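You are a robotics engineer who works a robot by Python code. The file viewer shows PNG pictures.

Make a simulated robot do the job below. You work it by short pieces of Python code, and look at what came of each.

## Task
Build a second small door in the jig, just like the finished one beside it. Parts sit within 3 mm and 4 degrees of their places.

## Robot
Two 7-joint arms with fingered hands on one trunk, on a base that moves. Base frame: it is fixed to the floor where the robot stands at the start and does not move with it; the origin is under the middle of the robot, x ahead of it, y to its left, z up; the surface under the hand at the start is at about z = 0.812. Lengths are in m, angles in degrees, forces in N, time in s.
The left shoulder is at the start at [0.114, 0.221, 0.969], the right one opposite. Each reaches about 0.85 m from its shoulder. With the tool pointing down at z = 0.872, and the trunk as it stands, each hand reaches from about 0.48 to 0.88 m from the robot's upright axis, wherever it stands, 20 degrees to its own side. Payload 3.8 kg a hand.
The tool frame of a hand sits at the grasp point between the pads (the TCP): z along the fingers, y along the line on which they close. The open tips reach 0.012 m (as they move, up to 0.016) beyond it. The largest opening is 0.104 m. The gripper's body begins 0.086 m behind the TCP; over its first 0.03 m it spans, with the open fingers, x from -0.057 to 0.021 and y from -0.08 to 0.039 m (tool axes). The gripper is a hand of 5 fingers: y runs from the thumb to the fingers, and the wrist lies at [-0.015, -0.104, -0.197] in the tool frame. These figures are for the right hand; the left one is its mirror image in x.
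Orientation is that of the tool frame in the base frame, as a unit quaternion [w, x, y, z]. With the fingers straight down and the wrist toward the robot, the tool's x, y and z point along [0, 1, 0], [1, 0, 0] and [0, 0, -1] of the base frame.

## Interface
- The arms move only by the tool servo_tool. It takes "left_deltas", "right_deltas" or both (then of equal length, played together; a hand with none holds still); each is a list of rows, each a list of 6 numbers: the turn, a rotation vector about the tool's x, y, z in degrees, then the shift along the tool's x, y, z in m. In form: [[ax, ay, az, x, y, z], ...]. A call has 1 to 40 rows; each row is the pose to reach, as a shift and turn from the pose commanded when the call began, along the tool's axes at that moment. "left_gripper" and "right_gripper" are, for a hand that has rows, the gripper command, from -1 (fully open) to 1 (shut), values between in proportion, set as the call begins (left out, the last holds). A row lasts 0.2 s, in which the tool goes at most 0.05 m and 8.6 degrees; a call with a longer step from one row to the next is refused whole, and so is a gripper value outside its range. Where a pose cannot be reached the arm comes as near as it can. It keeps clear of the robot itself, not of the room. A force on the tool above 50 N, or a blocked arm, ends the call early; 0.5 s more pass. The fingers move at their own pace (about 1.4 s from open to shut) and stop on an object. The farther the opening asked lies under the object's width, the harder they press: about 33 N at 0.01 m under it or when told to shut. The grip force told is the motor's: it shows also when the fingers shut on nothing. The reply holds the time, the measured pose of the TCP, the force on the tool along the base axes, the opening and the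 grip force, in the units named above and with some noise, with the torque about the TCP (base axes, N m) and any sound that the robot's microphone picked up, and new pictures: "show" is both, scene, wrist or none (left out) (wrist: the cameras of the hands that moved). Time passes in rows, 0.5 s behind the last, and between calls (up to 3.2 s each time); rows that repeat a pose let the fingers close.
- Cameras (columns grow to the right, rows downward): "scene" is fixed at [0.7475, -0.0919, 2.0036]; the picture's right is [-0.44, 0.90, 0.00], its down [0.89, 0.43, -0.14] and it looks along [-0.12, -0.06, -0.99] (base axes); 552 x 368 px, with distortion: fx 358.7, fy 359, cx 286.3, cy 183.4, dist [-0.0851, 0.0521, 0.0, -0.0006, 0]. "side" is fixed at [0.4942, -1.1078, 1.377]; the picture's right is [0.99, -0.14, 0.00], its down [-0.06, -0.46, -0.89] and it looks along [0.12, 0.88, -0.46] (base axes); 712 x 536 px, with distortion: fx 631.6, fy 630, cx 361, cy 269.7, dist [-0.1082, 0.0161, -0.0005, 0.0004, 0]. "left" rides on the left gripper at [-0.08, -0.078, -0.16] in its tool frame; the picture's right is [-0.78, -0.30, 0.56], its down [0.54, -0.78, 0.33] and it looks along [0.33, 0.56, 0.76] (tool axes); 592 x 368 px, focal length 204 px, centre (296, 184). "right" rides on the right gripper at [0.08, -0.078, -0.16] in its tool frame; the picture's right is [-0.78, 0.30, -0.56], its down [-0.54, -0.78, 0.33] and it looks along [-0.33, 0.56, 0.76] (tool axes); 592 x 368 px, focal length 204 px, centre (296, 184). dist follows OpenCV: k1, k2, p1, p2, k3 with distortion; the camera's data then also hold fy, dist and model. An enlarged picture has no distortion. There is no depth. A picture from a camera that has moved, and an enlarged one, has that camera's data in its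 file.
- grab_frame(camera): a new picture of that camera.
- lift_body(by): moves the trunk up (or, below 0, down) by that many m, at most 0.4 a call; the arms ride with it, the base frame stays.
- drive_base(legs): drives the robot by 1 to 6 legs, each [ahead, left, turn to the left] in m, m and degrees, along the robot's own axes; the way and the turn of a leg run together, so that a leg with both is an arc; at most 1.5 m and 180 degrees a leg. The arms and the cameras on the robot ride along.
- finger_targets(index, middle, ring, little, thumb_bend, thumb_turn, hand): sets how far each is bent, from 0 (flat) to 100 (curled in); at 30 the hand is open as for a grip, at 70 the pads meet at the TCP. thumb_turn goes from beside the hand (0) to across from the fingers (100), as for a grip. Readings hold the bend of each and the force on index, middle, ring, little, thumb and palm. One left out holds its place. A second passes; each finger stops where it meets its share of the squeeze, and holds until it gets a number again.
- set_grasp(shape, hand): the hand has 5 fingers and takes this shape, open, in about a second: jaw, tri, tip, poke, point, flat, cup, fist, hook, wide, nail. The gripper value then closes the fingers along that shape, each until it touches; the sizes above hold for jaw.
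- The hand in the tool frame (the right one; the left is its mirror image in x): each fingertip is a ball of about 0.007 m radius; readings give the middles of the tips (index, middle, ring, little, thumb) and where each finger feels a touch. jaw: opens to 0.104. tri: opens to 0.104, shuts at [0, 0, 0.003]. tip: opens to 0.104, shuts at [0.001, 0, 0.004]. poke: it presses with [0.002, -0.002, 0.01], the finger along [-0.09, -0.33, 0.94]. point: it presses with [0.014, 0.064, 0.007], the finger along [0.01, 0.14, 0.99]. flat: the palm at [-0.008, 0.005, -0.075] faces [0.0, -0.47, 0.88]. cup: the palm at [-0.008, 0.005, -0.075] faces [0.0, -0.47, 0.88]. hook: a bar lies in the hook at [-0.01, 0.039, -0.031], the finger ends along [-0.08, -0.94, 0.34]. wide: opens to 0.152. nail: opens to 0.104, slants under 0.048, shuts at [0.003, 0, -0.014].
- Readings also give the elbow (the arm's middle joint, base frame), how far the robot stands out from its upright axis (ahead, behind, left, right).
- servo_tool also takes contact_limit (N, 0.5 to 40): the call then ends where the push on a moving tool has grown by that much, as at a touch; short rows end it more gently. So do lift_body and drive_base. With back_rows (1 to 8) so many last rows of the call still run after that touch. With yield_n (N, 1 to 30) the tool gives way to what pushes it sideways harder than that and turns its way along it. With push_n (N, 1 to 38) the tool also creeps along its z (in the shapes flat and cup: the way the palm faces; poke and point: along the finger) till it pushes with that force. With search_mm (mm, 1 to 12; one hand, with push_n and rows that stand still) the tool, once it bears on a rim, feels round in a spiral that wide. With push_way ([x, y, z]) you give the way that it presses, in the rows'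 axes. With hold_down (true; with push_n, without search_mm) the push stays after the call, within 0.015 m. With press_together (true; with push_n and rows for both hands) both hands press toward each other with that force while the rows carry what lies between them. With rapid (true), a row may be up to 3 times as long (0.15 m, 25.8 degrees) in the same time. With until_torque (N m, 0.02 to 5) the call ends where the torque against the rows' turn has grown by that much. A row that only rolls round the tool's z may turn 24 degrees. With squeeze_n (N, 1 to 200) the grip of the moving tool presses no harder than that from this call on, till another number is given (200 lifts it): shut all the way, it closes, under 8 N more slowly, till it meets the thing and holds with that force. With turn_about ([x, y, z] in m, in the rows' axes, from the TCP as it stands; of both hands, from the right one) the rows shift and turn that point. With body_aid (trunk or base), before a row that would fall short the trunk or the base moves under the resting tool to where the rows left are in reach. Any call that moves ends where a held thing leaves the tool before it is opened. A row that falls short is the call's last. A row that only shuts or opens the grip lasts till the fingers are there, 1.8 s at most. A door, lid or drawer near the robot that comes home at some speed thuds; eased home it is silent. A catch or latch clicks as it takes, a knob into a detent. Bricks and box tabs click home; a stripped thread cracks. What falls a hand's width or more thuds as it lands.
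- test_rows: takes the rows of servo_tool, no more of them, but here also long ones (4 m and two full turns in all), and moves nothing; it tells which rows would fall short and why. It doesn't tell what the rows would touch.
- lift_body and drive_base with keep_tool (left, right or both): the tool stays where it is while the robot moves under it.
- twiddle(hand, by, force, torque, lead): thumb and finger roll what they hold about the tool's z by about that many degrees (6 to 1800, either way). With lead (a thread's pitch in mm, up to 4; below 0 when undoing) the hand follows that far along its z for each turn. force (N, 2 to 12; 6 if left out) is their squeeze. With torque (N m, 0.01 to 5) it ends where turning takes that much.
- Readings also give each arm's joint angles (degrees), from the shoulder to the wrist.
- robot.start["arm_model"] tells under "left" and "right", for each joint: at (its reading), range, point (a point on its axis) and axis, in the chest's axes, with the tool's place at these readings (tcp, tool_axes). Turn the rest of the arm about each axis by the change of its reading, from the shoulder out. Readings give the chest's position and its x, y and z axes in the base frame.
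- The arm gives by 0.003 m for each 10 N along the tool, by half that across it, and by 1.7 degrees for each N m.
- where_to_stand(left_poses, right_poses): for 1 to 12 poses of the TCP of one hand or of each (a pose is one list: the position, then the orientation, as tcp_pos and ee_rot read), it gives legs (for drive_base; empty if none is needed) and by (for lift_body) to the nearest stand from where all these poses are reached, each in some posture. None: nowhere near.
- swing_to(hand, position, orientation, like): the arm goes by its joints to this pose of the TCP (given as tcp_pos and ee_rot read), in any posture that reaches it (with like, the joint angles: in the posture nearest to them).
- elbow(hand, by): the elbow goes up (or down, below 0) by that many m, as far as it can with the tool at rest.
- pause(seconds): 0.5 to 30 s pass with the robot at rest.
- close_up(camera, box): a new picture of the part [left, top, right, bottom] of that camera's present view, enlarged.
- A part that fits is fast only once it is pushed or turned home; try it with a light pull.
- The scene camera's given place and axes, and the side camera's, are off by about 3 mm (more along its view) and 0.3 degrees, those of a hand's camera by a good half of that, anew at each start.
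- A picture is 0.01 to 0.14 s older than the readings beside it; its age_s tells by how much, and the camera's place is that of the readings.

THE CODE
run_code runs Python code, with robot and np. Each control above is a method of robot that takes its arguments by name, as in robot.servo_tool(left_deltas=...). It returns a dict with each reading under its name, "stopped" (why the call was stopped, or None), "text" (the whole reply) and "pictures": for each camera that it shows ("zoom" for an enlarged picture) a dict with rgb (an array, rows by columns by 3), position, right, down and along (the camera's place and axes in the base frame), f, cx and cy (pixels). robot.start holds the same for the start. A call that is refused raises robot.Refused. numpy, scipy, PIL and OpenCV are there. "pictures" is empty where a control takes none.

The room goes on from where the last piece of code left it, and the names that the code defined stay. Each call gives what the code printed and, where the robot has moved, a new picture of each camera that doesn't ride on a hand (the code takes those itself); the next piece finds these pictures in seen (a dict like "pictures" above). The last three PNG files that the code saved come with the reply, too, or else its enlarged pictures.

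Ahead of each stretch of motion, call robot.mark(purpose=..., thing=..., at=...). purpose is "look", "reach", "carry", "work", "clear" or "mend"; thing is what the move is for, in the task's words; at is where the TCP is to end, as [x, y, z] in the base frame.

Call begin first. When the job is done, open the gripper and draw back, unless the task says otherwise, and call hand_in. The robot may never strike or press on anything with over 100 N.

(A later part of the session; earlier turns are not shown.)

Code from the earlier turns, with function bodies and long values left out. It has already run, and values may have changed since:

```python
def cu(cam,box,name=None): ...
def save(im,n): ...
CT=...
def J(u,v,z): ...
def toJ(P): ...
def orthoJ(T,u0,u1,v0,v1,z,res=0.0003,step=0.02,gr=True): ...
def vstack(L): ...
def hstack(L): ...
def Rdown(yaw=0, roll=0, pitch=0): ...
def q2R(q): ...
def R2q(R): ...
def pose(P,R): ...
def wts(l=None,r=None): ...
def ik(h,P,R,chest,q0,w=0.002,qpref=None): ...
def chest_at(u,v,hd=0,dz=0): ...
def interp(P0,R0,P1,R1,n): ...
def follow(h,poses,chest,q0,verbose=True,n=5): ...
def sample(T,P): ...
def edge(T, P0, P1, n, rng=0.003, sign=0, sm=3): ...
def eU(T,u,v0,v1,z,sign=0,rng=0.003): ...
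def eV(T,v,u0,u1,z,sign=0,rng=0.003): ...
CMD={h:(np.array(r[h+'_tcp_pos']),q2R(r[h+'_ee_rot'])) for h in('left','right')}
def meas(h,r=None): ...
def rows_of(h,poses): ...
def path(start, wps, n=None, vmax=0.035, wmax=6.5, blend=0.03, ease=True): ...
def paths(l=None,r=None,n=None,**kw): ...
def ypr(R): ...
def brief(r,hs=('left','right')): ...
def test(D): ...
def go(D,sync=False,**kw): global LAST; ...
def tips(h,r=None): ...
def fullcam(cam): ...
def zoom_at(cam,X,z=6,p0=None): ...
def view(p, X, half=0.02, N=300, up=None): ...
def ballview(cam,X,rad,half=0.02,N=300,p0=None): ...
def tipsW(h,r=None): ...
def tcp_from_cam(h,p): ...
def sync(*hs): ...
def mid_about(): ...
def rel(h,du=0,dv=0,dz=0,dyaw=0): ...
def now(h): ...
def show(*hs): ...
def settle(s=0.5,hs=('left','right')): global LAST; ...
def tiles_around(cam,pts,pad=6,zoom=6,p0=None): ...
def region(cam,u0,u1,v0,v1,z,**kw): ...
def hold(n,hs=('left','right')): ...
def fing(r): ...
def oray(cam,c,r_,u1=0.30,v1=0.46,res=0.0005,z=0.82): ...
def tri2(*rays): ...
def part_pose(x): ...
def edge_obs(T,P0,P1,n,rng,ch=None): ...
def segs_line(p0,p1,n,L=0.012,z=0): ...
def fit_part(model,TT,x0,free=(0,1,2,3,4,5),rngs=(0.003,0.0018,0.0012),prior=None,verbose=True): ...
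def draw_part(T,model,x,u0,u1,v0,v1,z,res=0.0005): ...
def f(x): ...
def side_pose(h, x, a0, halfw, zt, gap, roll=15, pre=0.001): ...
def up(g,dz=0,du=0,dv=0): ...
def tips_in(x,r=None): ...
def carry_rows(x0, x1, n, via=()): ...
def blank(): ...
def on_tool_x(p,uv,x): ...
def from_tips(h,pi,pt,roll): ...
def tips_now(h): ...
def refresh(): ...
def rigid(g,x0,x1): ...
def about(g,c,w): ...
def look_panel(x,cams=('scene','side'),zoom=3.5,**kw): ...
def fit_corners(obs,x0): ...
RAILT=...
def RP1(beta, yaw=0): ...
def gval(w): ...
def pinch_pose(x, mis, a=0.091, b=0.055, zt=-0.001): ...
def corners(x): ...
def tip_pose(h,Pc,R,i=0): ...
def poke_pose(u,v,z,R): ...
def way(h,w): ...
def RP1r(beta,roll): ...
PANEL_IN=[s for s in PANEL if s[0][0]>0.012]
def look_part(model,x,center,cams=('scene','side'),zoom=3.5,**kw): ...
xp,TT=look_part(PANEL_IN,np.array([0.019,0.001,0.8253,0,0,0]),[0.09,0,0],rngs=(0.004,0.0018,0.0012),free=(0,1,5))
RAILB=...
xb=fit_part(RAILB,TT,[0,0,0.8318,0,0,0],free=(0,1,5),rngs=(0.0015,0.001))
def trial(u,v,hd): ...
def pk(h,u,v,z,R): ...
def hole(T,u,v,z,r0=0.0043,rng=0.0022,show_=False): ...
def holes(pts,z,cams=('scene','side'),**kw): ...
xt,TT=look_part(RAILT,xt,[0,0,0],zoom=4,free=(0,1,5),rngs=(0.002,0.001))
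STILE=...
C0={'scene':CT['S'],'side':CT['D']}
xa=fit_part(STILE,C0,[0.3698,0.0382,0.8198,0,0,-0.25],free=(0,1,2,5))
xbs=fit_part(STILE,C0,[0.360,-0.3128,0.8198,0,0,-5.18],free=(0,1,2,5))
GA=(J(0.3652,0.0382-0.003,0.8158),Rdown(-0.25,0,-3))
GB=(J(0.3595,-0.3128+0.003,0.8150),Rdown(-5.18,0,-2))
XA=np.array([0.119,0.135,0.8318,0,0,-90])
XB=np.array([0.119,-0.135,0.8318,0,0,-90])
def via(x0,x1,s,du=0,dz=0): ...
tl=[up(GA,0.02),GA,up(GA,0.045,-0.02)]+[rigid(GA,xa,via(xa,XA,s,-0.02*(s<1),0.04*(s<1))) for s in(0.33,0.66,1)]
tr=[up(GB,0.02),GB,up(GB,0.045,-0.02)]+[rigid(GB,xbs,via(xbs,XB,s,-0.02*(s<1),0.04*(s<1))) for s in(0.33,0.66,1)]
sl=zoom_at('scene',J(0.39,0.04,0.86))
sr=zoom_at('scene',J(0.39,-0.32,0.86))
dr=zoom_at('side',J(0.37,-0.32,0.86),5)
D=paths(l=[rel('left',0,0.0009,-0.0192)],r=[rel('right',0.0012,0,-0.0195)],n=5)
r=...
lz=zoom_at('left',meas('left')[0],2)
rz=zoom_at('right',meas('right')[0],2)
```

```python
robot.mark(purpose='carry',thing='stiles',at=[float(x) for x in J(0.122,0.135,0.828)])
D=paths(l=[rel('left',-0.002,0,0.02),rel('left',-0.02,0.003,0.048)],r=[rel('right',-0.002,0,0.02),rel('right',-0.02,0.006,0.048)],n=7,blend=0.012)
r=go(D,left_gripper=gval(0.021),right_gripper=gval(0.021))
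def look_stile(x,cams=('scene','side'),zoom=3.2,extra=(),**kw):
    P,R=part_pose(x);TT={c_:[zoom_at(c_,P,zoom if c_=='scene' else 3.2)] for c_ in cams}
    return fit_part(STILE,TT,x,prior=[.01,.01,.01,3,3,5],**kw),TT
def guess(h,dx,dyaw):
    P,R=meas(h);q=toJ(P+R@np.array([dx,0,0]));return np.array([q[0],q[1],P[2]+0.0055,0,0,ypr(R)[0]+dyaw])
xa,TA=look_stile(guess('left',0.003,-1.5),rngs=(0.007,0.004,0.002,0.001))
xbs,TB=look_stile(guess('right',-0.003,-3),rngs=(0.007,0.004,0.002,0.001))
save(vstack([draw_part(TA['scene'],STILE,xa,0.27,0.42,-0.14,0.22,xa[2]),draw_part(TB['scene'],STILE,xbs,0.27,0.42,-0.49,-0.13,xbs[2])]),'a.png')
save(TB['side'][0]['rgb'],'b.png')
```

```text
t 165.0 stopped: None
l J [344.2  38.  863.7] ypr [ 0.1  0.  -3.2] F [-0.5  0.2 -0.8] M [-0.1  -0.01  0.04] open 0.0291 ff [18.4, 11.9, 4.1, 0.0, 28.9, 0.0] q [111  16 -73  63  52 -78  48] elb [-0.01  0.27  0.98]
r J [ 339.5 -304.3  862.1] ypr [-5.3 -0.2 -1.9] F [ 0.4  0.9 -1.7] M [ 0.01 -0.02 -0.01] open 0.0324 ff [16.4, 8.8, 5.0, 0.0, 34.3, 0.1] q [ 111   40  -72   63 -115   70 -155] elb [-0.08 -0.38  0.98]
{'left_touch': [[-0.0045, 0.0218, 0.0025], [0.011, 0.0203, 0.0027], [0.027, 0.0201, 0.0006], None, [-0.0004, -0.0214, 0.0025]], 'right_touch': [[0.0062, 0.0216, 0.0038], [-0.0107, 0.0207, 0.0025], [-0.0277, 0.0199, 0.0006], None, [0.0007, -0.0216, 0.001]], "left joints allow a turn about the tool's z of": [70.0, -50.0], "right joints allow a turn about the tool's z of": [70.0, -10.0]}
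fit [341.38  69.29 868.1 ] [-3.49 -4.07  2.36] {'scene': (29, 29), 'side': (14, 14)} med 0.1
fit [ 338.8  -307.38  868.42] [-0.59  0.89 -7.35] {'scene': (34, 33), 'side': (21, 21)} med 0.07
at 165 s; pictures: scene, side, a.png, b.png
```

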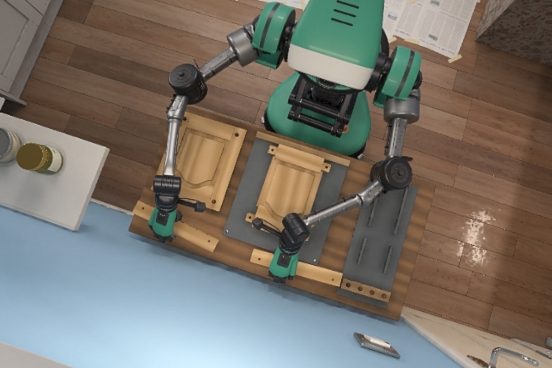

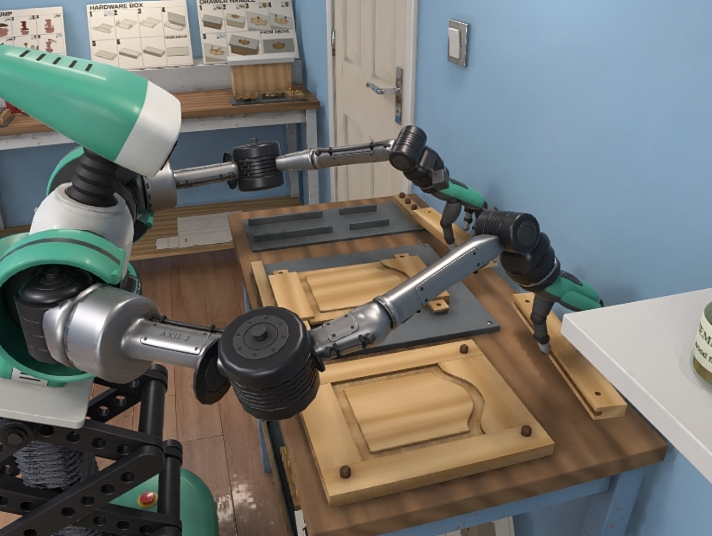

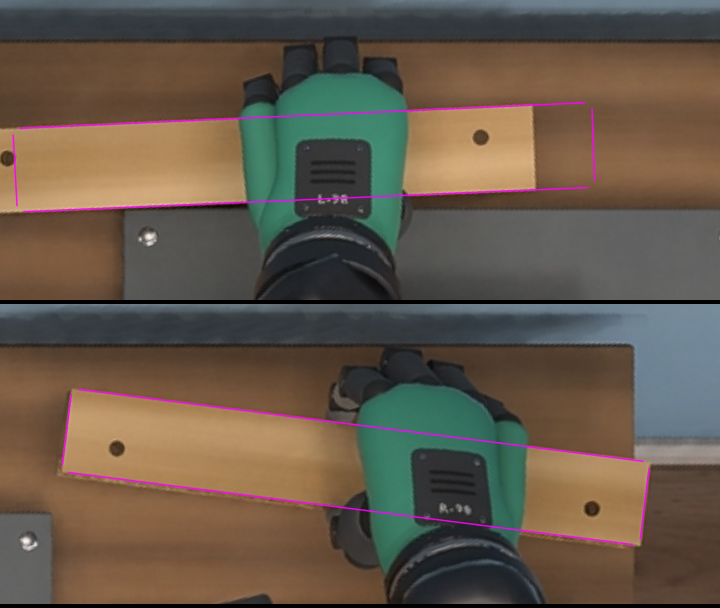

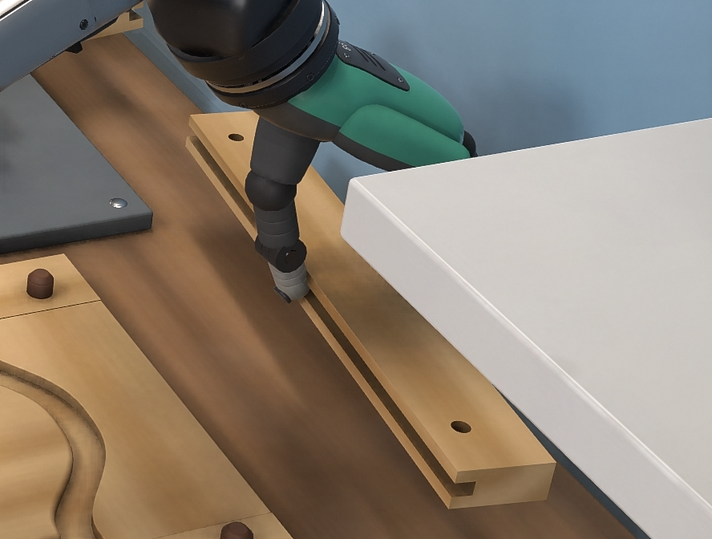

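```python
x0=np.array(xa);x0[1]=0.098;x0[0]-=0.001;x0[2]-=0.002
xa,TA=look_stile(x0,rngs=(0.005,0.003,0.002,0.001))
save(draw_part(TA['scene'],STILE,xa,0.27,0.42,-0.10,0.28,xa[2]),'a.png')
P,R=part_pose(xa);print([np.round(R.T@(t-P)*1000,1).tolist() for t in tipsW('left')])
xt,TT=look_part(RAILT,xt,[0,0,0],zoom=4,free=(0,1,5),rngs=(0.003,0.001))
xp,TT=look_part(PANEL_IN,xp,[0.09,0,0],rngs=(0.002,0.0012),free=(0,1,5))
xb=fit_part(RAILB,TT,xb,free=(0,1,5),rngs=(0.0015,0.001))
save(TT['scene'][0]['rgb'],'b.png');save(TA['side'][0]['rgb'],'c.png')
```

```text
fit [340.27  98.77 866.21] [-3.47 -3.97  2.37] {'scene': (36, 36), 'side': (21, 21)} med 0.09
[[24.1, -66.2, -10.3], [25.7, -49.8, -10.3], [26.9, -34.5, -5.6], [23.6, -19.1, 7.9], [-23.6, -59.7, -8.6]]
fit [237.93   1.08 831.8 ] [ 0.    0.   -0.38] {'scene': (7, 7), 'side': (13, 13)} med 0.08
fit [ 16.74   0.87 825.3 ] [ 0.    0.   -0.08] {'scene': (25, 25), 'side': (16, 16)} med 0.03
fit [ -0.37  -0.22 831.8 ] [ 0.    0.   -0.15] {'scene': (30, 30), 'side': (25, 24)} med 0.14
at 165 s; pictures: a.png, b.png, c.png
```

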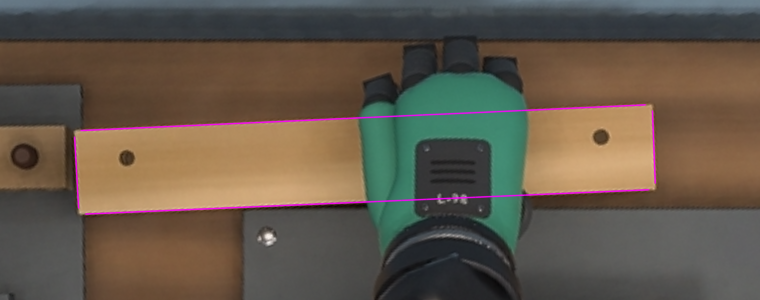

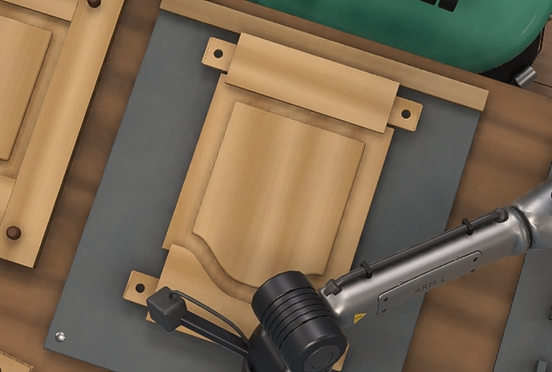

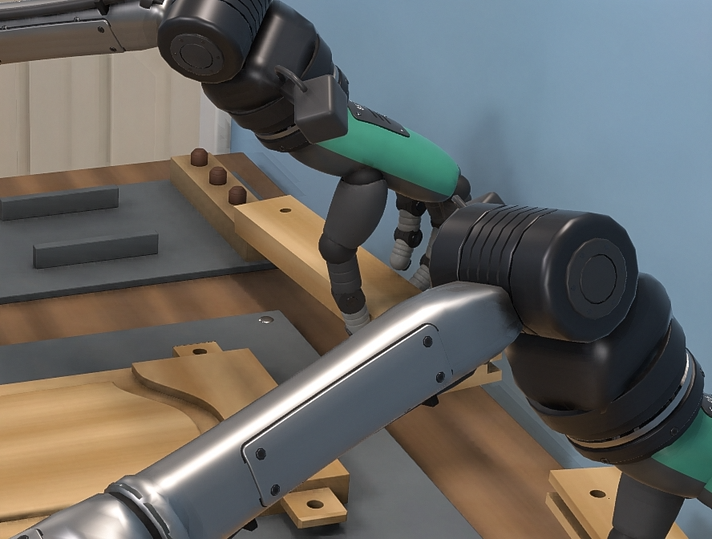

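```python
CMD['left']=meas('left');CMD['right']=meas('right')
XA=np.array([0.1225,0.135,0.8318+0.004,0,0,-90]);XB=np.array([0.122,-0.1345,0.8318+0.004,0,0,-90])
WA=[[0.28,0.11,0.873,0,0,-25],[0.20,0.125,0.873,0,0,-60],[0.126,0.136,0.868,0,0,-89],XA]
WB=[[0.28,-0.26,0.873,0,0,-30],[0.20,-0.195,0.873,0,0,-60],[0.126,-0.137,0.868,0,0,-89],XB]
D=paths(l=[rigid(CMD['left'],xa,np.array(w)) for w in WA],r=[rigid(CMD['right'],xbs,np.array(w)) for w in WB],n=26,blend=0.02)
for h in D:D[h]+=[D[h][-1]]
t=robot.test_rows(**{h+'_deltas':rows_of(h,p) for h,p in D.items()})['text'];print(t)
if t.startswith('every row'):
    r=go(D)
    xa,TA=look_stile(XA,rngs=(0.006,0.003,0.002,0.001));xbs,TB=look_stile(XB,rngs=(0.006,0.003,0.002,0.001))
    save(hstack([draw_part(TA['scene'],STILE,xa,-0.06,0.30,0.05,0.22,xa[2]),draw_part(TB['scene'],STILE,xbs,-0.06,0.30,-0.22,-0.05,xbs[2])]),'a.png')
    save(TB['side'][0]['rgb'],'b.png')
```

```text
every row is in reach
left fingertips at the last pose, as now bent (base frame): [[0.543, -0.041, 0.826], [0.559, -0.039, 0.826], [0.575, -0.039, 0.831], [0.589, -0.033, 0.844], [0.543, 0.009, 0.828]]
right fingertips at the last pose, as now bent (base frame): [[0.656, -0.299, 0.827], [0.64, -0.302, 0.827], [0.623, -0.304, 0.831], [0.607, -0.304, 0.843], [0.642, -0.252, 0.826]]
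t 170.9 stopped: None
l J [ 60.2 136.2 830.3] ypr [-93.    3.1   0.9] F [-0.4 -0.2 -1.1] M [0.   0.09 0.  ] open 0.0292 ff [20.1, 12.8, 3.9, 0.0, 28.1, 0.0] q [ 92  64 -57 118 109 -77 -38] elb [-0.13  0.48  0.93]
r J [ 125.6 -133.9  830.1] ypr [-88.    0.1  -2.9] F [-0.2  0.5 -1.1] M [ 0.01 -0.   -0.01] open 0.0326 ff [16.2, 8.8, 5.1, 0.0, 34.7, 0.0] q [ 142   18 -117   94  -81  108  -30] elb [-0.07 -0.29  1.1 ]
{'left_touch': [[-0.0058, 0.0213, 0.0041], [0.0101, 0.0207, 0.0031], [0.0266, 0.0205, -0.0002], None, [-0.0002, -0.0208, 0.0027]], 'right_touch': [[0.0056, 0.0214, 0.0035], [-0.0108, 0.0212, 0.0034], [-0.0279, 0.02, 0.0003], None, [-0.0003, -0.0219, 0.0015]], "left joints allow a turn about the tool's z of": [120.0, -180.0], "right joints allow a turn about the tool's z of": [220.0, -130.0]}
fit [119.28 135.35 836.11] [ -0.18   1.21 -90.65] {'scene': (36, 36), 'side': (17, 17)} med 0.11
fit [ 121.56 -135.67  837.14] [  0.37   0.73 -89.98] {'scene': (28, 28), 'side': (38, 38)} med 0.03
at 171 s; pictures: scene, side, a.png, b.png
```

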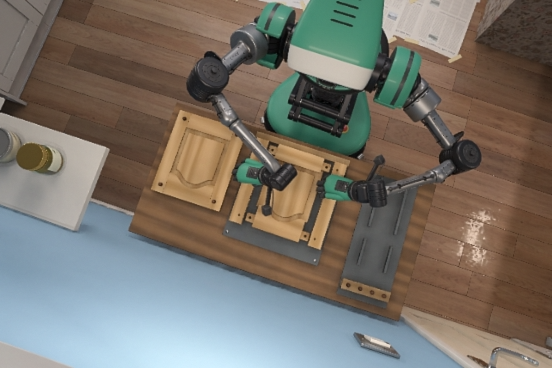

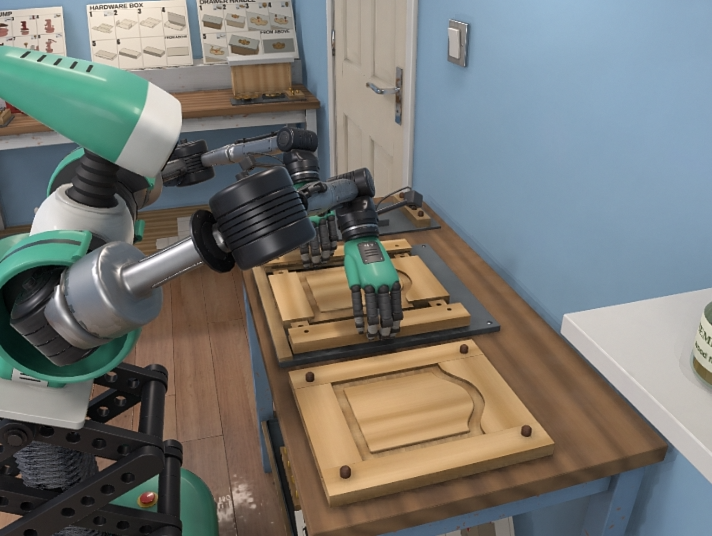

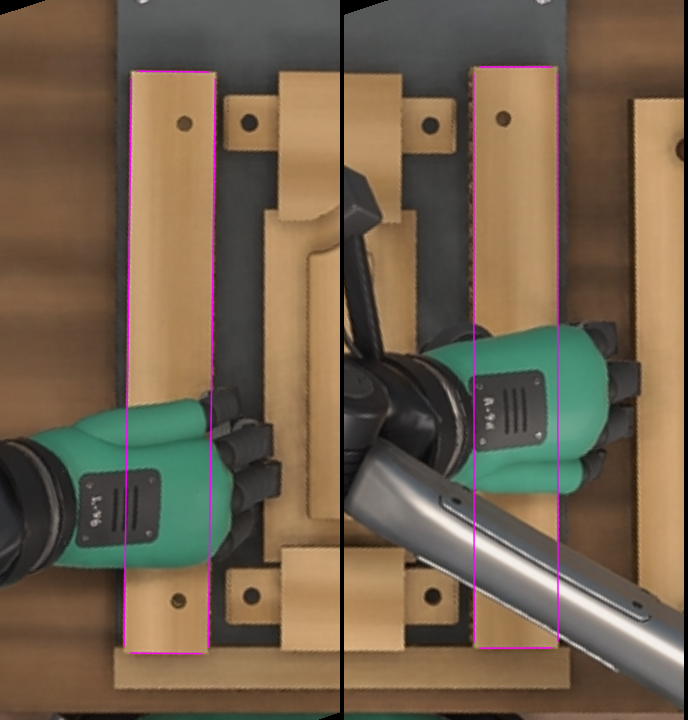

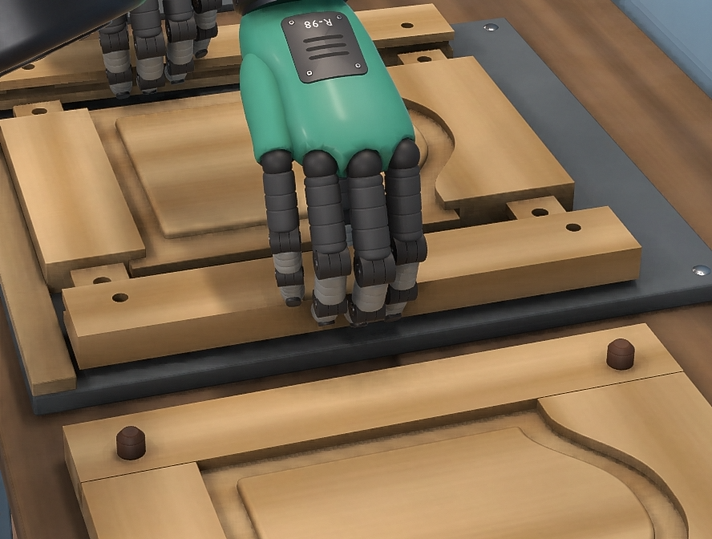

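```python
def stile_corners(x):
    P,R=part_pose(x);print([np.round(toJ(P+R@np.array([a_,b_,0]))*1000,1).tolist() for b_ in(-0.1452,0.1452) for a_ in(-0.021,0.021)])
stile_corners(xa);stile_corners(xbs)
YA=np.array([0.1194,0.135,0.8322,0,0,-90]);YB=np.array([0.1184,-0.1345,0.8320,0,0,-90])
ga=rigid(CMD['left'],xa,YA);gb=rigid(CMD['right'],xbs,YB)
gbm=rigid(CMD['right'],xbs,YB+np.array([0.0025,0,0.0015,0,0,0]))
D=paths(l=[ga],r=[gbm,gb],n=6,blend=0.001)
r=go(D)
xa,TA=look_stile(YA,rngs=(0.003,0.002,0.001));xbs,TB=look_stile(YB,rngs=(0.003,0.002,0.001));stile_corners(xa);stile_corners(xbs)
save(hstack([draw_part(TA['scene'],STILE,xa,-0.06,0.30,0.05,0.22,xa[2]),draw_part(TB['scene'],STILE,xbs,-0.06,0.30,-0.22,-0.05,xbs[2])]),'a.png')
```

```text
[[-25.7, 158.0, 838.6], [-26.1, 116.0, 838.1], [264.7, 154.7, 834.1], [264.2, 112.7, 833.6]]
[[-23.6, -114.7, 838.0], [-23.6, -156.7, 837.5], [266.7, -114.6, 836.8], [266.8, -156.6, 836.3]]
t 172.5 stopped: None
l J [ 60.5 135.6 824.2] ypr [-92.3   3.9   0.4] F [ 0.3  0.5 -1. ] M [0.02 0.11 0.  ] open 0.0292 ff [19.9, 12.2, 4.5, 0.1, 28.1, 0.0] q [ 90  65 -57 119 108 -75 -39] elb [-0.14  0.47  0.93]
r J [ 122.7 -132.8  824.8] ypr [-87.9   0.6  -3.2] F [2.3 0.9 0.8] M [-0.01  0.    0.01] open 0.0326 ff [16.3, 8.9, 5.0, 0.1, 35.1, 0.0] q [ 143   17 -119   95  -80  106  -29] elb [-0.07 -0.29  1.11]
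{'left_touch': [[-0.007, 0.0208, 0.0035], [0.0121, 0.0209, 0.0026], [0.0271, 0.0199, -0.0006], None, [-0.0003, -0.0204, 0.0033]], 'right_touch': [[0.0054, 0.0211, 0.0036], [-0.0104, 0.0211, 0.0023], [-0.0278, 0.0201, 0.0001], None, [0.0006, -0.0212, 0.0011]], "left joints allow a turn about the tool's z of": [120.0, -180.0], "right joints allow a turn about the tool's z of": [220.0, -130.0]}
fit [119.87 134.89 832.28] [  0.07   0.14 -90.01] {'scene': (36, 36), 'side': (23, 23)} med 0.09
fit [ 118.53 -133.96  832.48] [  0.29   0.36 -89.99] {'scene': (28, 28), 'side': (36, 36)} med 0.02
[[-25.3, 155.9, 832.4], [-25.3, 113.9, 832.3], [265.1, 155.9, 832.2], [265.1, 113.9, 832.1]]
[[-26.7, -113.0, 832.7], [-26.7, -155.0, 832.4], [263.7, -112.9, 832.5], [263.7, -154.9, 832.2]]
at 172 s; pictures: scene, side, a.png
```

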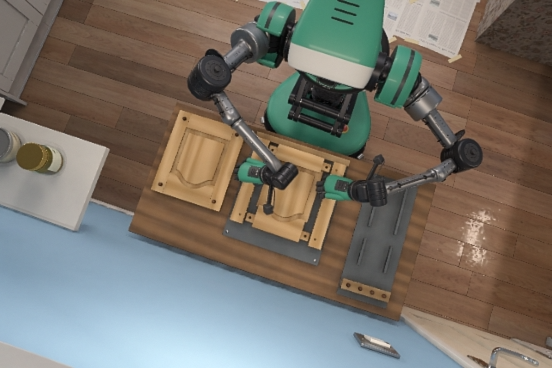

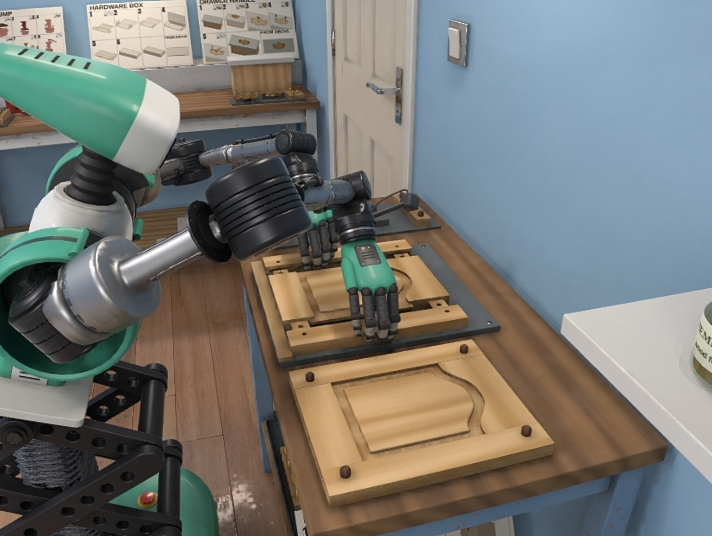

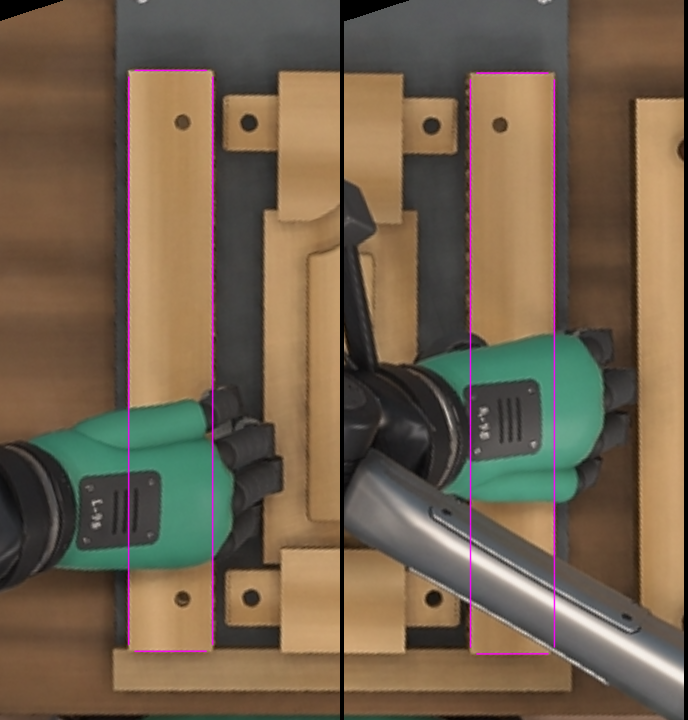

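```python
r=go({'left':[rel('left',-0.0005,0,-0.0003)]*1,'right':[rel('right',0.0002,0,-0.0004)]*1})
robot.mark(purpose='clear',thing='stiles',at=[float(x) for x in J(0.06,0.135,0.85)])
r=go(hold(2),left_gripper=gval(0.047),right_gripper=gval(0.047))
r=go(paths(l=[rel('left',0,0,0.024)],r=[rel('right',0,0,0.024)],n=4))
xa,TA=look_stile(YA,rngs=(0.003,0.002,0.001),free=(0,1,5));xbs,TB=look_stile(YB,rngs=(0.003,0.002,0.001),free=(0,1,5));stile_corners(xa);stile_corners(xbs)
save(hstack([draw_part(TA['scene'],STILE,xa,-0.06,0.30,0.05,0.22,xa[2]),draw_part(TB['scene'],STILE,xbs,-0.06,0.30,-0.22,-0.05,xbs[2])]),'a.png')
```

```text
t 173.1 stopped: None
l J [ 61.4 135.5 826.5] ypr [-92.1   4.2   0.5] F [0.8 0.4 1.4] M [-0.02  0.11 -0.02] open 0.0293 ff [20.0, 11.9, 4.6, 0.0, 28.2, 0.1] q [ 90  65 -57 120 108 -75 -38] elb [-0.14  0.48  0.93]
r J [ 122.8 -132.7  824.6] ypr [-87.9   0.5  -3.2] F [ 0.9 -0.   0.8] M [-0.04 -0.05 -0.02] open 0.0326 ff [16.4, 8.8, 5.1, 0.1, 35.2, 0.0] q [ 143   17 -119   95  -80  106  -29] elb [-0.07 -0.28  1.11]
{'left_touch': [[-0.007, 0.021, 0.0042], [0.012, 0.0214, 0.0032], [0.0264, 0.0208, -0.0002], None, [0.0008, -0.0205, 0.0027]], 'right_touch': [[0.0063, 0.0215, 0.0043], [-0.0113, 0.0206, 0.0029], [-0.0277, 0.0202, 0.0002], None, [0.0001, -0.0212, 0.0012]], "left joints allow a turn about the tool's z of": [120.0, -180.0], "right joints allow a turn about the tool's z of": [220.0, -130.0]}
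t 175.3 stopped: None
l J [ 61.1 135.7 826.1] ypr [-92.    4.5   0.6] F [ 0.3  0.1 -0.5] M [ 0.    0.02 -0.01] open 0.0482 ff [0.2, 0.0, 0.1, 0.1, 0.0, 0.1] q [ 90  65 -57 120 108 -74 -38] elb [-0.14  0.48  0.93]
r J [ 122.4 -132.6  825.1] ypr [-88.    0.8  -2.8] F [0.2 1.3 3.4] M [ 0.14 -0.04 -0.01] open 0.048 ff [0.0, 0.0, 0.1, 0.0, 2.8, 0.0] q [ 143   17 -119   95  -80  106  -29] elb [-0.07 -0.28  1.11]
{'left_mean force': [0.13, -0.04, 0.33], 'right_mean force': [0.23, 0.01, 1.88], 'right_touch': [None, None, None, None, [0.004, -0.0368, 0.0122]], "left joints allow a turn about the tool's z of": [120.0, -180.0], "right joints allow a turn about the tool's z of": [220.0, -130.0]}
t 176.5 stopped: None
l J [ 60.5 134.4 848.6] ypr [-92.    4.5   0.6] F [-0.5  0.2 -0.5] M [-0.   -0.01 -0.01] open 0.0482 ff [0.1, 0.0, 0.1, 0.0, 0.1, 0.0] q [ 93  64 -55 119 109 -78 -37] elb [-0.14  0.48  0.94]
r J [ 123.5 -133.9  849.1] ypr [-87.9   0.6  -3.6] F [0.1 0.2 0.3] M [0.   0.01 0.  ] open 0.0475 ff [0.0, 0.0, 0.1, 0.0, 0.0, 0.0] q [ 145   17 -118   94  -79  108  -31] elb [-0.07 -0.28  1.12]
{"left joints allow a turn about the tool's z of": [120.0, -180.0], "right joints allow a turn about the tool's z of": [210.0, -130.0]}
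fit [119.25 135.13 832.2 ] [  0.     0.   -90.11] {'scene': (36, 34), 'side': (24, 24)} med 0.11
fit [ 118.61 -133.54  832.  ] [  0.     0.   -90.16] {'scene': (27, 23), 'side': (38, 38)} med 0.15
[[-25.9, 156.4, 832.2], [-26.0, 114.4, 832.2], [264.5, 155.9, 832.2], [264.4, 113.9, 832.2]]
[[-26.5, -112.1, 832.0], [-26.6, -154.1, 832.0], [263.9, -113.0, 832.0], [263.8, -155.0, 832.0]]
at 177 s; pictures: scene, side, a.png
```

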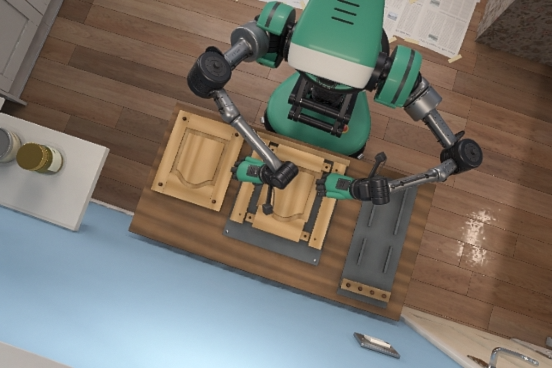

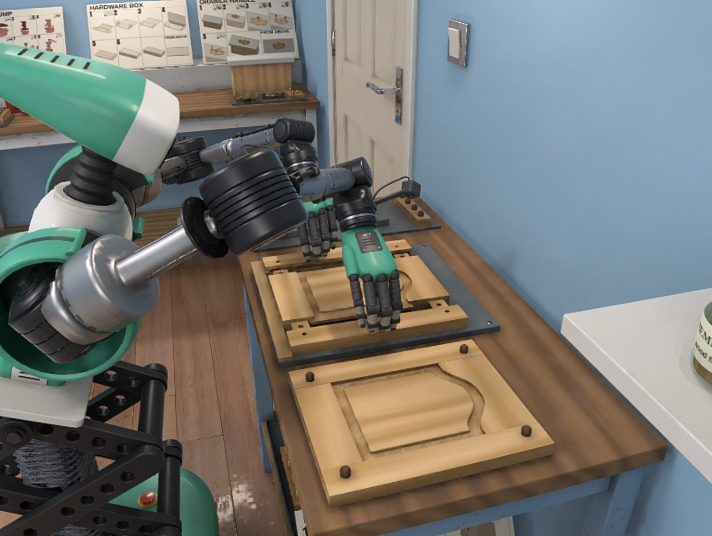

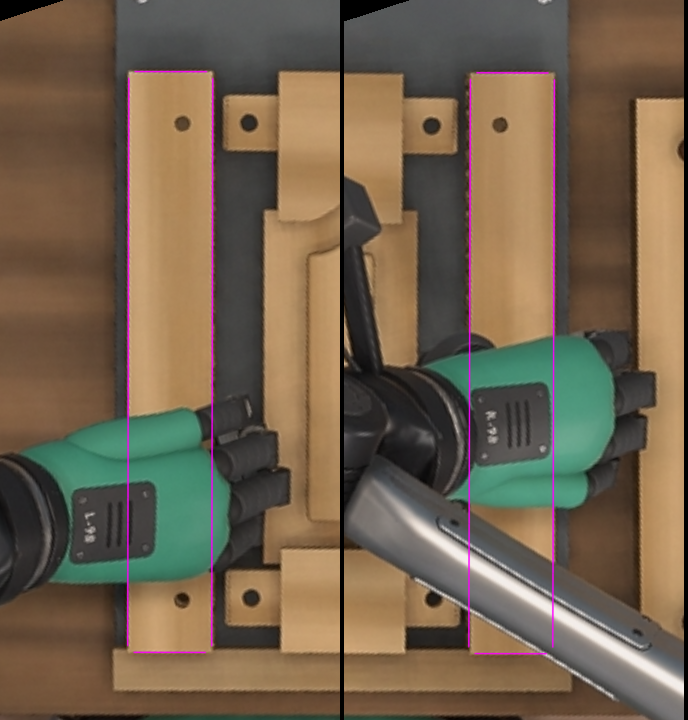

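```python
CMD['left']=meas('left');CMD['right']=meas('right')
RLs=Rdown(-90,0,-13);RRs=Rdown(-90,0,13)
TH_=np.array([0,-0.0455,0.003]);IX_=np.array([0,0.0455,0.004])
def lpush(v,z=0.825): return J(0.1192,v,z)-RLs@TH_,RLs
def rpush(v,z=0.825): return J(0.123,v,z)-RRs@IX_,RRs
robot.mark(purpose='reach',thing='stiles',at=[float(x) for x in lpush(0.169)[0]])
D=paths(l=[lpush(0.174,0.85),lpush(0.170)],r=[rpush(-0.172,0.85),rpush(-0.168)],n=9,blend=0.01)
for h in D:D[h]+=[D[h][-1]]
t=robot.test_rows(left_deltas=rows_of('left',D['left']+[lpush(0.127)]),right_deltas=rows_of('right',D['right']+[rpush(-0.127)]))['text'];print(t)
if t.startswith('every row'):
    r=go(D,left_gripper=gval(0.076),right_gripper=gval(0.076));print(np.round(tips('left'),1),np.round(tips('right'),1))
    robot.mark(purpose='work',thing='stiles',at=[float(x) for x in lpush(0.129)[0]])
    r=go(paths(l=[lpush(0.1525)],r=[rpush(-0.1505)],n=6),contact_limit=5)
    xa,TA=look_stile(np.array([0.1192,0.124,0.832,0,0,-90]),rngs=(0.005,0.002,0.001),free=(0,1,5));xbs,TB=look_stile(np.array([0.1186,-0.122,0.832,0,0,-90]),rngs=(0.005,0.002,0.001),free=(0,1,5));stile_corners(xa);stile_corners(xbs)
    save(hstack([draw_part(TA['scene'],STILE,xa,-0.06,0.30,0.05,0.22,xa[2]),draw_part(TB['scene'],STILE,xbs,-0.06,0.30,-0.22,-0.05,xbs[2])]),'a.png');save(TB['side'][0]['rgb'],'b.png')
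```

```text
every row is in reach
left fingertips at the last pose, as now bent (base frame): [[0.608, -0.092, 0.842], [0.625, -0.09, 0.842], [0.641, -0.086, 0.845], [0.657, -0.084, 0.857], [0.606, -0.03, 0.828]]
right fingertips at the last pose, as now bent (base frame): [[0.646, -0.253, 0.828], [0.629, -0.255, 0.828], [0.612, -0.258, 0.832], [0.599, -0.265, 0.843], [0.631, -0.194, 0.843]]
t 178.7 stopped: None
l J [119.5 126.4 838.2] ypr [-89.7  -0.4 -13.3] F [-0.8 -0.1 -0.8] M [ 0.03 -0.02  0.  ] open 0.0766 ff [0.0, 0.0, 0.0, 0.1, 0.1, 0.1] q [ 86  58 -53 103 117 -73 -48] elb [-0.12  0.46  0.91]
r J [ 121.9 -122.6  838.4] ypr [-90.   -0.1  13. ] F [-1.1 -0.   0. ] M [-0.01 -0.03  0.  ] open 0.0743 ff [0.0, 0.0, 0.1, 0.1, 0.0, 0.0] q [ 143   27 -115   97  -75   99  -31] elb [-0.08 -0.33  1.1 ]
{"left joints allow a turn about the tool's z of": [130.0, -230.0], "right joints allow a turn about the tool's z of": [220.0, -130.0]}
[[113.3  81.5 845.3]
 [131.   82.1 844.7]
 [147.1  81.9 848.4]
 [162.7  87.2 860.1]
 [119.8 169.8 824.7]] [[ 128.1 -165.6  825. ]
 [ 110.9 -165.9  823.9]
 [  93.3 -167.9  827.8]
 [  78.9 -172.4  841.2]
 [ 121.9  -77.6  846.1]]
t 180.3 stopped: None
l J [119.3 110.  839.7] ypr [-89.9  -0.4 -13.2] F [-0.5  0.4  0.2] M [-0.   -0.01  0.  ] open 0.0758 ff [0.0, 0.0, 0.1, 0.0, 0.4, 0.0] q [ 87  56 -53 103 116 -72 -46] elb [-0.11  0.45  0.91]
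r J [ 121.7 -106.3  840. ] ypr [-90.   -0.   12.9] F [ 0.   0.3 -0.1] M [0.01 0.04 0.  ] open 0.0752 ff [0.2, 0.3, 0.0, 0.0, 0.1, 0.1] q [ 143   24 -114   95  -74  100  -30] elb [-0.08 -0.32  1.1 ]
{'left_touch': [None, None, None, None, [-0.0002, -0.0389, 0.0048]], "left joints allow a turn about the tool's z of": [130.0, -200.0], "right joints allow a turn about the tool's z of": [220.0, -130.0]}
fit [118.8  126.86 832.  ] [  0.     0.   -89.79] {'scene': (36, 33), 'side': (25, 25)} med 0.08
fit [ 118.7 -121.9  832. ] [  0.     0.   -90.47] {'scene': (29, 21), 'side': (39, 39)} med 0.19
[[-26.5, 147.3, 832.0], [-26.3, 105.3, 832.0], [263.9, 148.4, 832.0], [264.1, 106.4, 832.0]]
[[-26.3, -99.7, 832.0], [-26.7, -141.7, 832.0], [264.1, -102.1, 832.0], [263.7, -144.1, 832.0]]
at 180 s; pictures: scene, side, a.png, b.png
```

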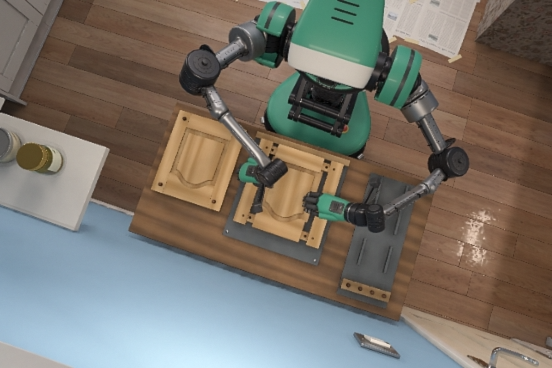

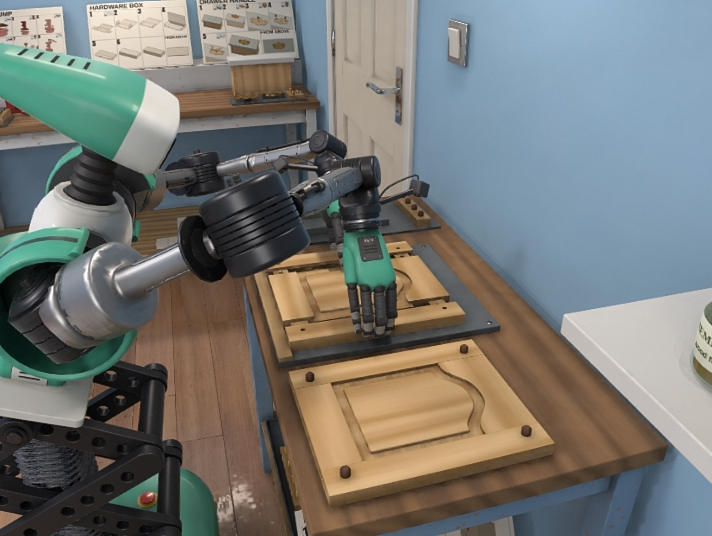

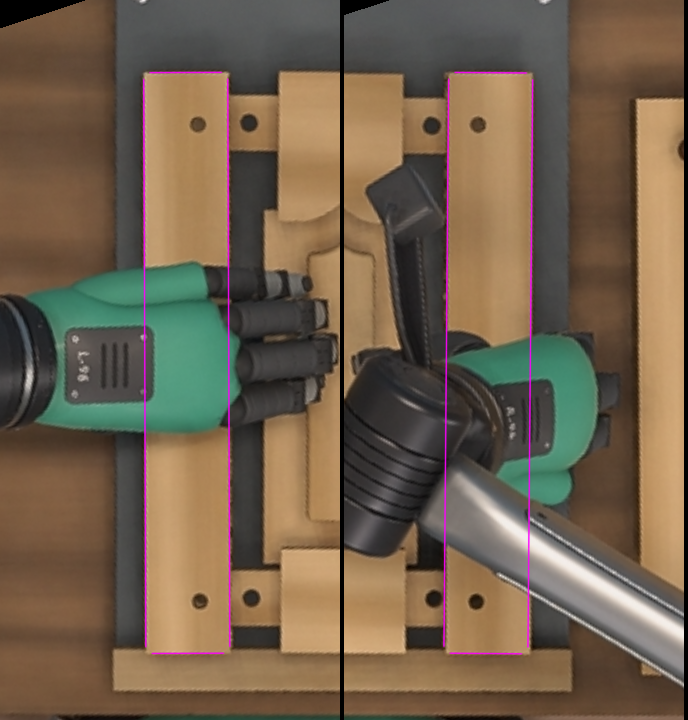

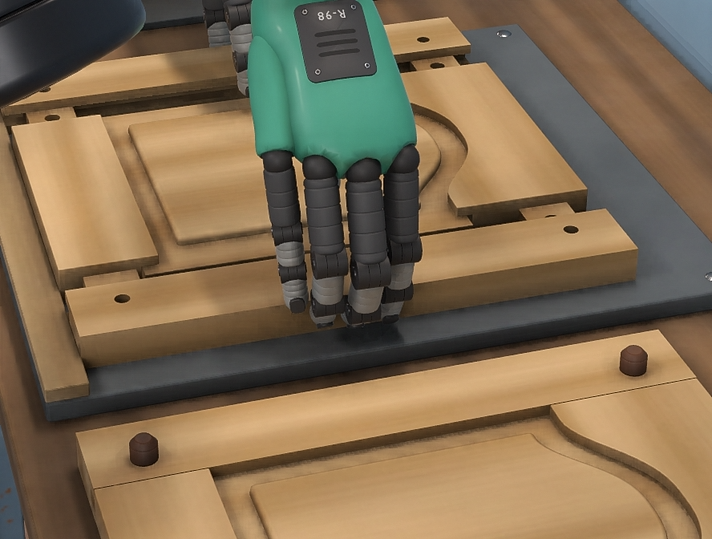

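```python
import inspect
print(RLs,TH_,RRs,IX_)
print('tips L',tips('left'));print('tips R',tips('right'))
a=cu('scene',[180,40,460,330]) if False else None
s=robot.grab_frame(camera='scene')['pictures']['scene']['rgb']; d=robot.grab_frame(camera='side')['pictures']['side']['rgb']
from PIL import Image
Image.fromarray(s).resize((1104,736),Image.LANCZOS).save('s.png');Image.fromarray(d).resize((1068,804),Image.LANCZOS).save('d.png')
```

```text
[[ 0.9905  0.1339  0.0309]
 [ 0.1374 -0.9651 -0.2228]
 [ 0.      0.225  -0.9744]] [ 0.     -0.0455  0.003 ] [[ 0.9905  0.1339 -0.0309]
 [ 0.1374 -0.9651  0.2228]
 [ 0.     -0.225  -0.9744]] [0.     0.0455 0.004 ]
tips L [[113.0049  65.1314 846.6869]
 [130.7002  65.7875 846.1253]
 [146.7241  65.4812 849.8052]
 [162.3841  70.7589 861.5236]
 [119.1655 154.0863 826.8941]]
tips R [[ 127.9912 -149.3603  826.659 ]
 [ 110.7903 -149.6108  825.5834]
 [  93.1911 -151.6067  829.4429]
 [  78.6959 -156.0851  842.7861]
 [ 121.7738  -61.3175  847.6447]]
at 180 s; pictures: s.png, d.png
```

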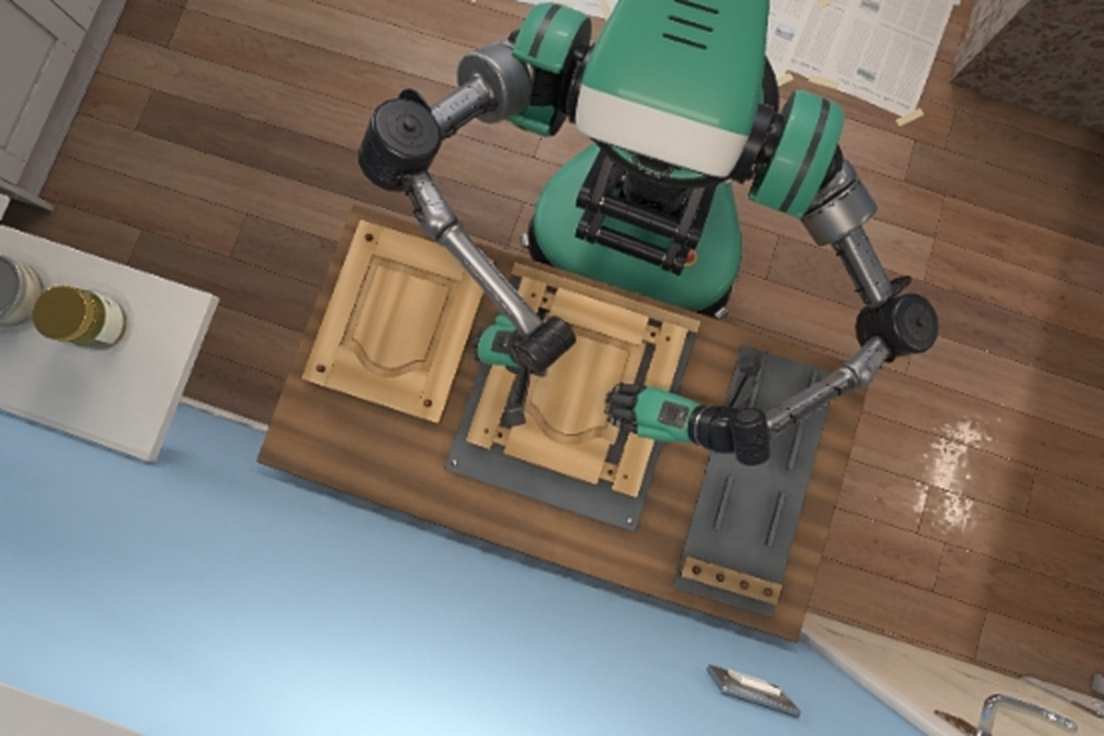

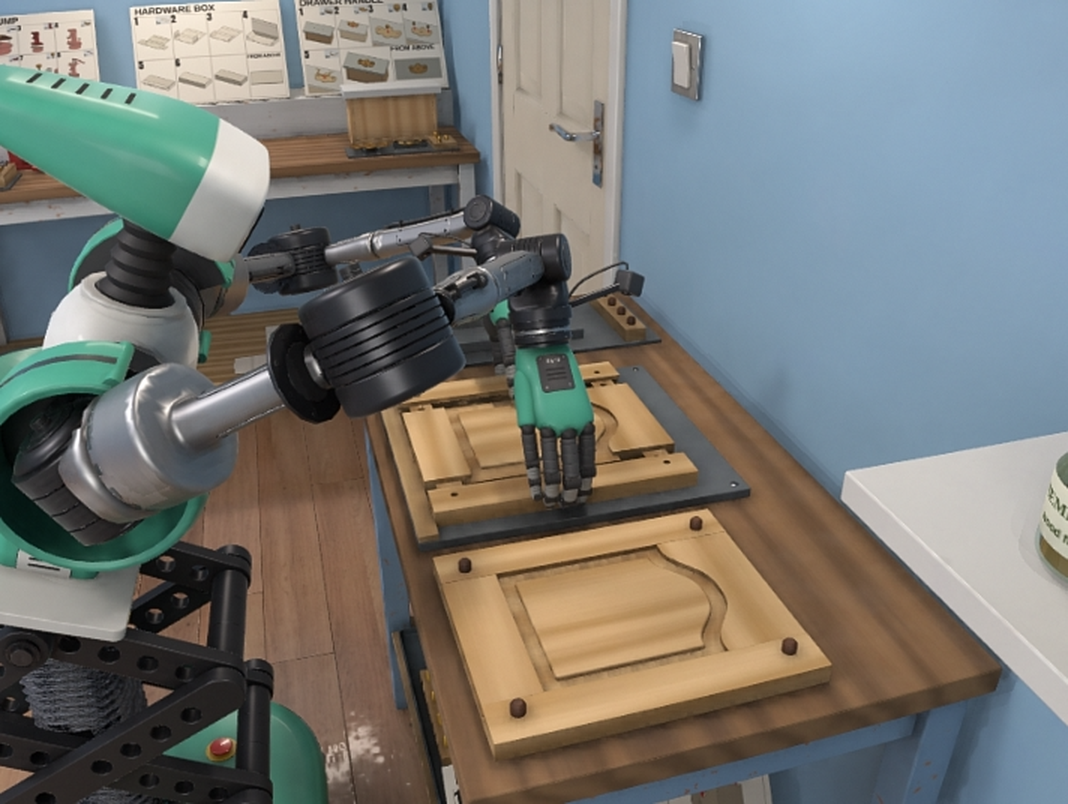

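```python
robot.mark(purpose='work',thing='both stiles pushed onto the rail tenons',at=[float(x) for x in lpush(0.126)[0]])
D=paths(l=[lpush(0.1255)],r=[rpush(-0.128)],n=10)
r=go(D,contact_limit=14)
print(r['text'][-600:])
print('tips L',tips('left')[4]);print('tips R',tips('right')[:3])
T=region('scene',-0.04,0.28,-0.16,0.16,0.8318)
save(orthoJ(T,-0.04,0.29,-0.165,0.165,0.8318,res=0.00035,gr=False),'o.png')
```

```text
t 182.9 stopped: None
l J [120.4  82.  839.1] ypr [-89.9  -0.4 -13.2] F [-0.1  1.4  0.8] M [ 0.02 -0.01 -0.01] open 0.0776 ff [0.0, 0.0, 0.0, 0.0, 1.9, 0.0] q [ 89  53 -56 103 114 -70 -43] elb [-0.1   0.44  0.91]
r J [122.3 -85.1 837. ] ypr [-90.   -0.   12.9] F [ 0.3 -1.  -0.1] M [-0.04 -0.02 -0.03] open 0.0751 ff [0.5, 0.5, 0.1, 0.0, 0.0, 0.0] q [ 142   21 -112   93  -73  100  -29] elb [-0.07 -0.3   1.1 ]
{'left_touch': [None, None, None, None, [-0.0002, -0.0418, 0.0046]], 'right_touch': [[0.0051, 0.0397, 0.0056], [-0.0109, 0.0401, 0.0049], None, None, None], "left joints allow a turn about the tool's z of": [140.0, -150.0], "right joints allow a turn about the tool's z of": [220.0, -130.0]}
 [0.0, -0.0456, 0.0026]]
right_touch: [[0.0051, 0.0397, 0.0056], [-0.0109, 0.0401, 0.0049], -, -, -]
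right_joint angles: [142.0, 20.6, -112.5, 93.0, -73.2, 100.1, -28.8]
right_elbow: [0.4736, -0.4668, 1.1024]
left joints allow a turn about the tool's z of: [140.0, -150.0]
right joints allow a turn about the tool's z of: [220.0, -130.0]
trunk travel left (down, up): [-0.075, 0.381]
robot x, y, heading: [0.0842, -0.2003, 5.1]
stands out: [0.599, 0.374, 0.518, 0.37]
chest position: [0.1617, -0.1941, 0.9838]
chest axes: [[0.926, 0.082, -0.3685], [-0.0883, 0.9961, -0.0001], [0.367, 0.0327, 0.9296]]
tips L [119.9132 128.1848 825.2841]
tips R [[ 128.0123 -128.823   821.7567]
 [ 111.1126 -129.0857  822.5247]
 [  93.714  -130.3771  826.4429]]
at 183 s; pictures: scene, side, o.png
```

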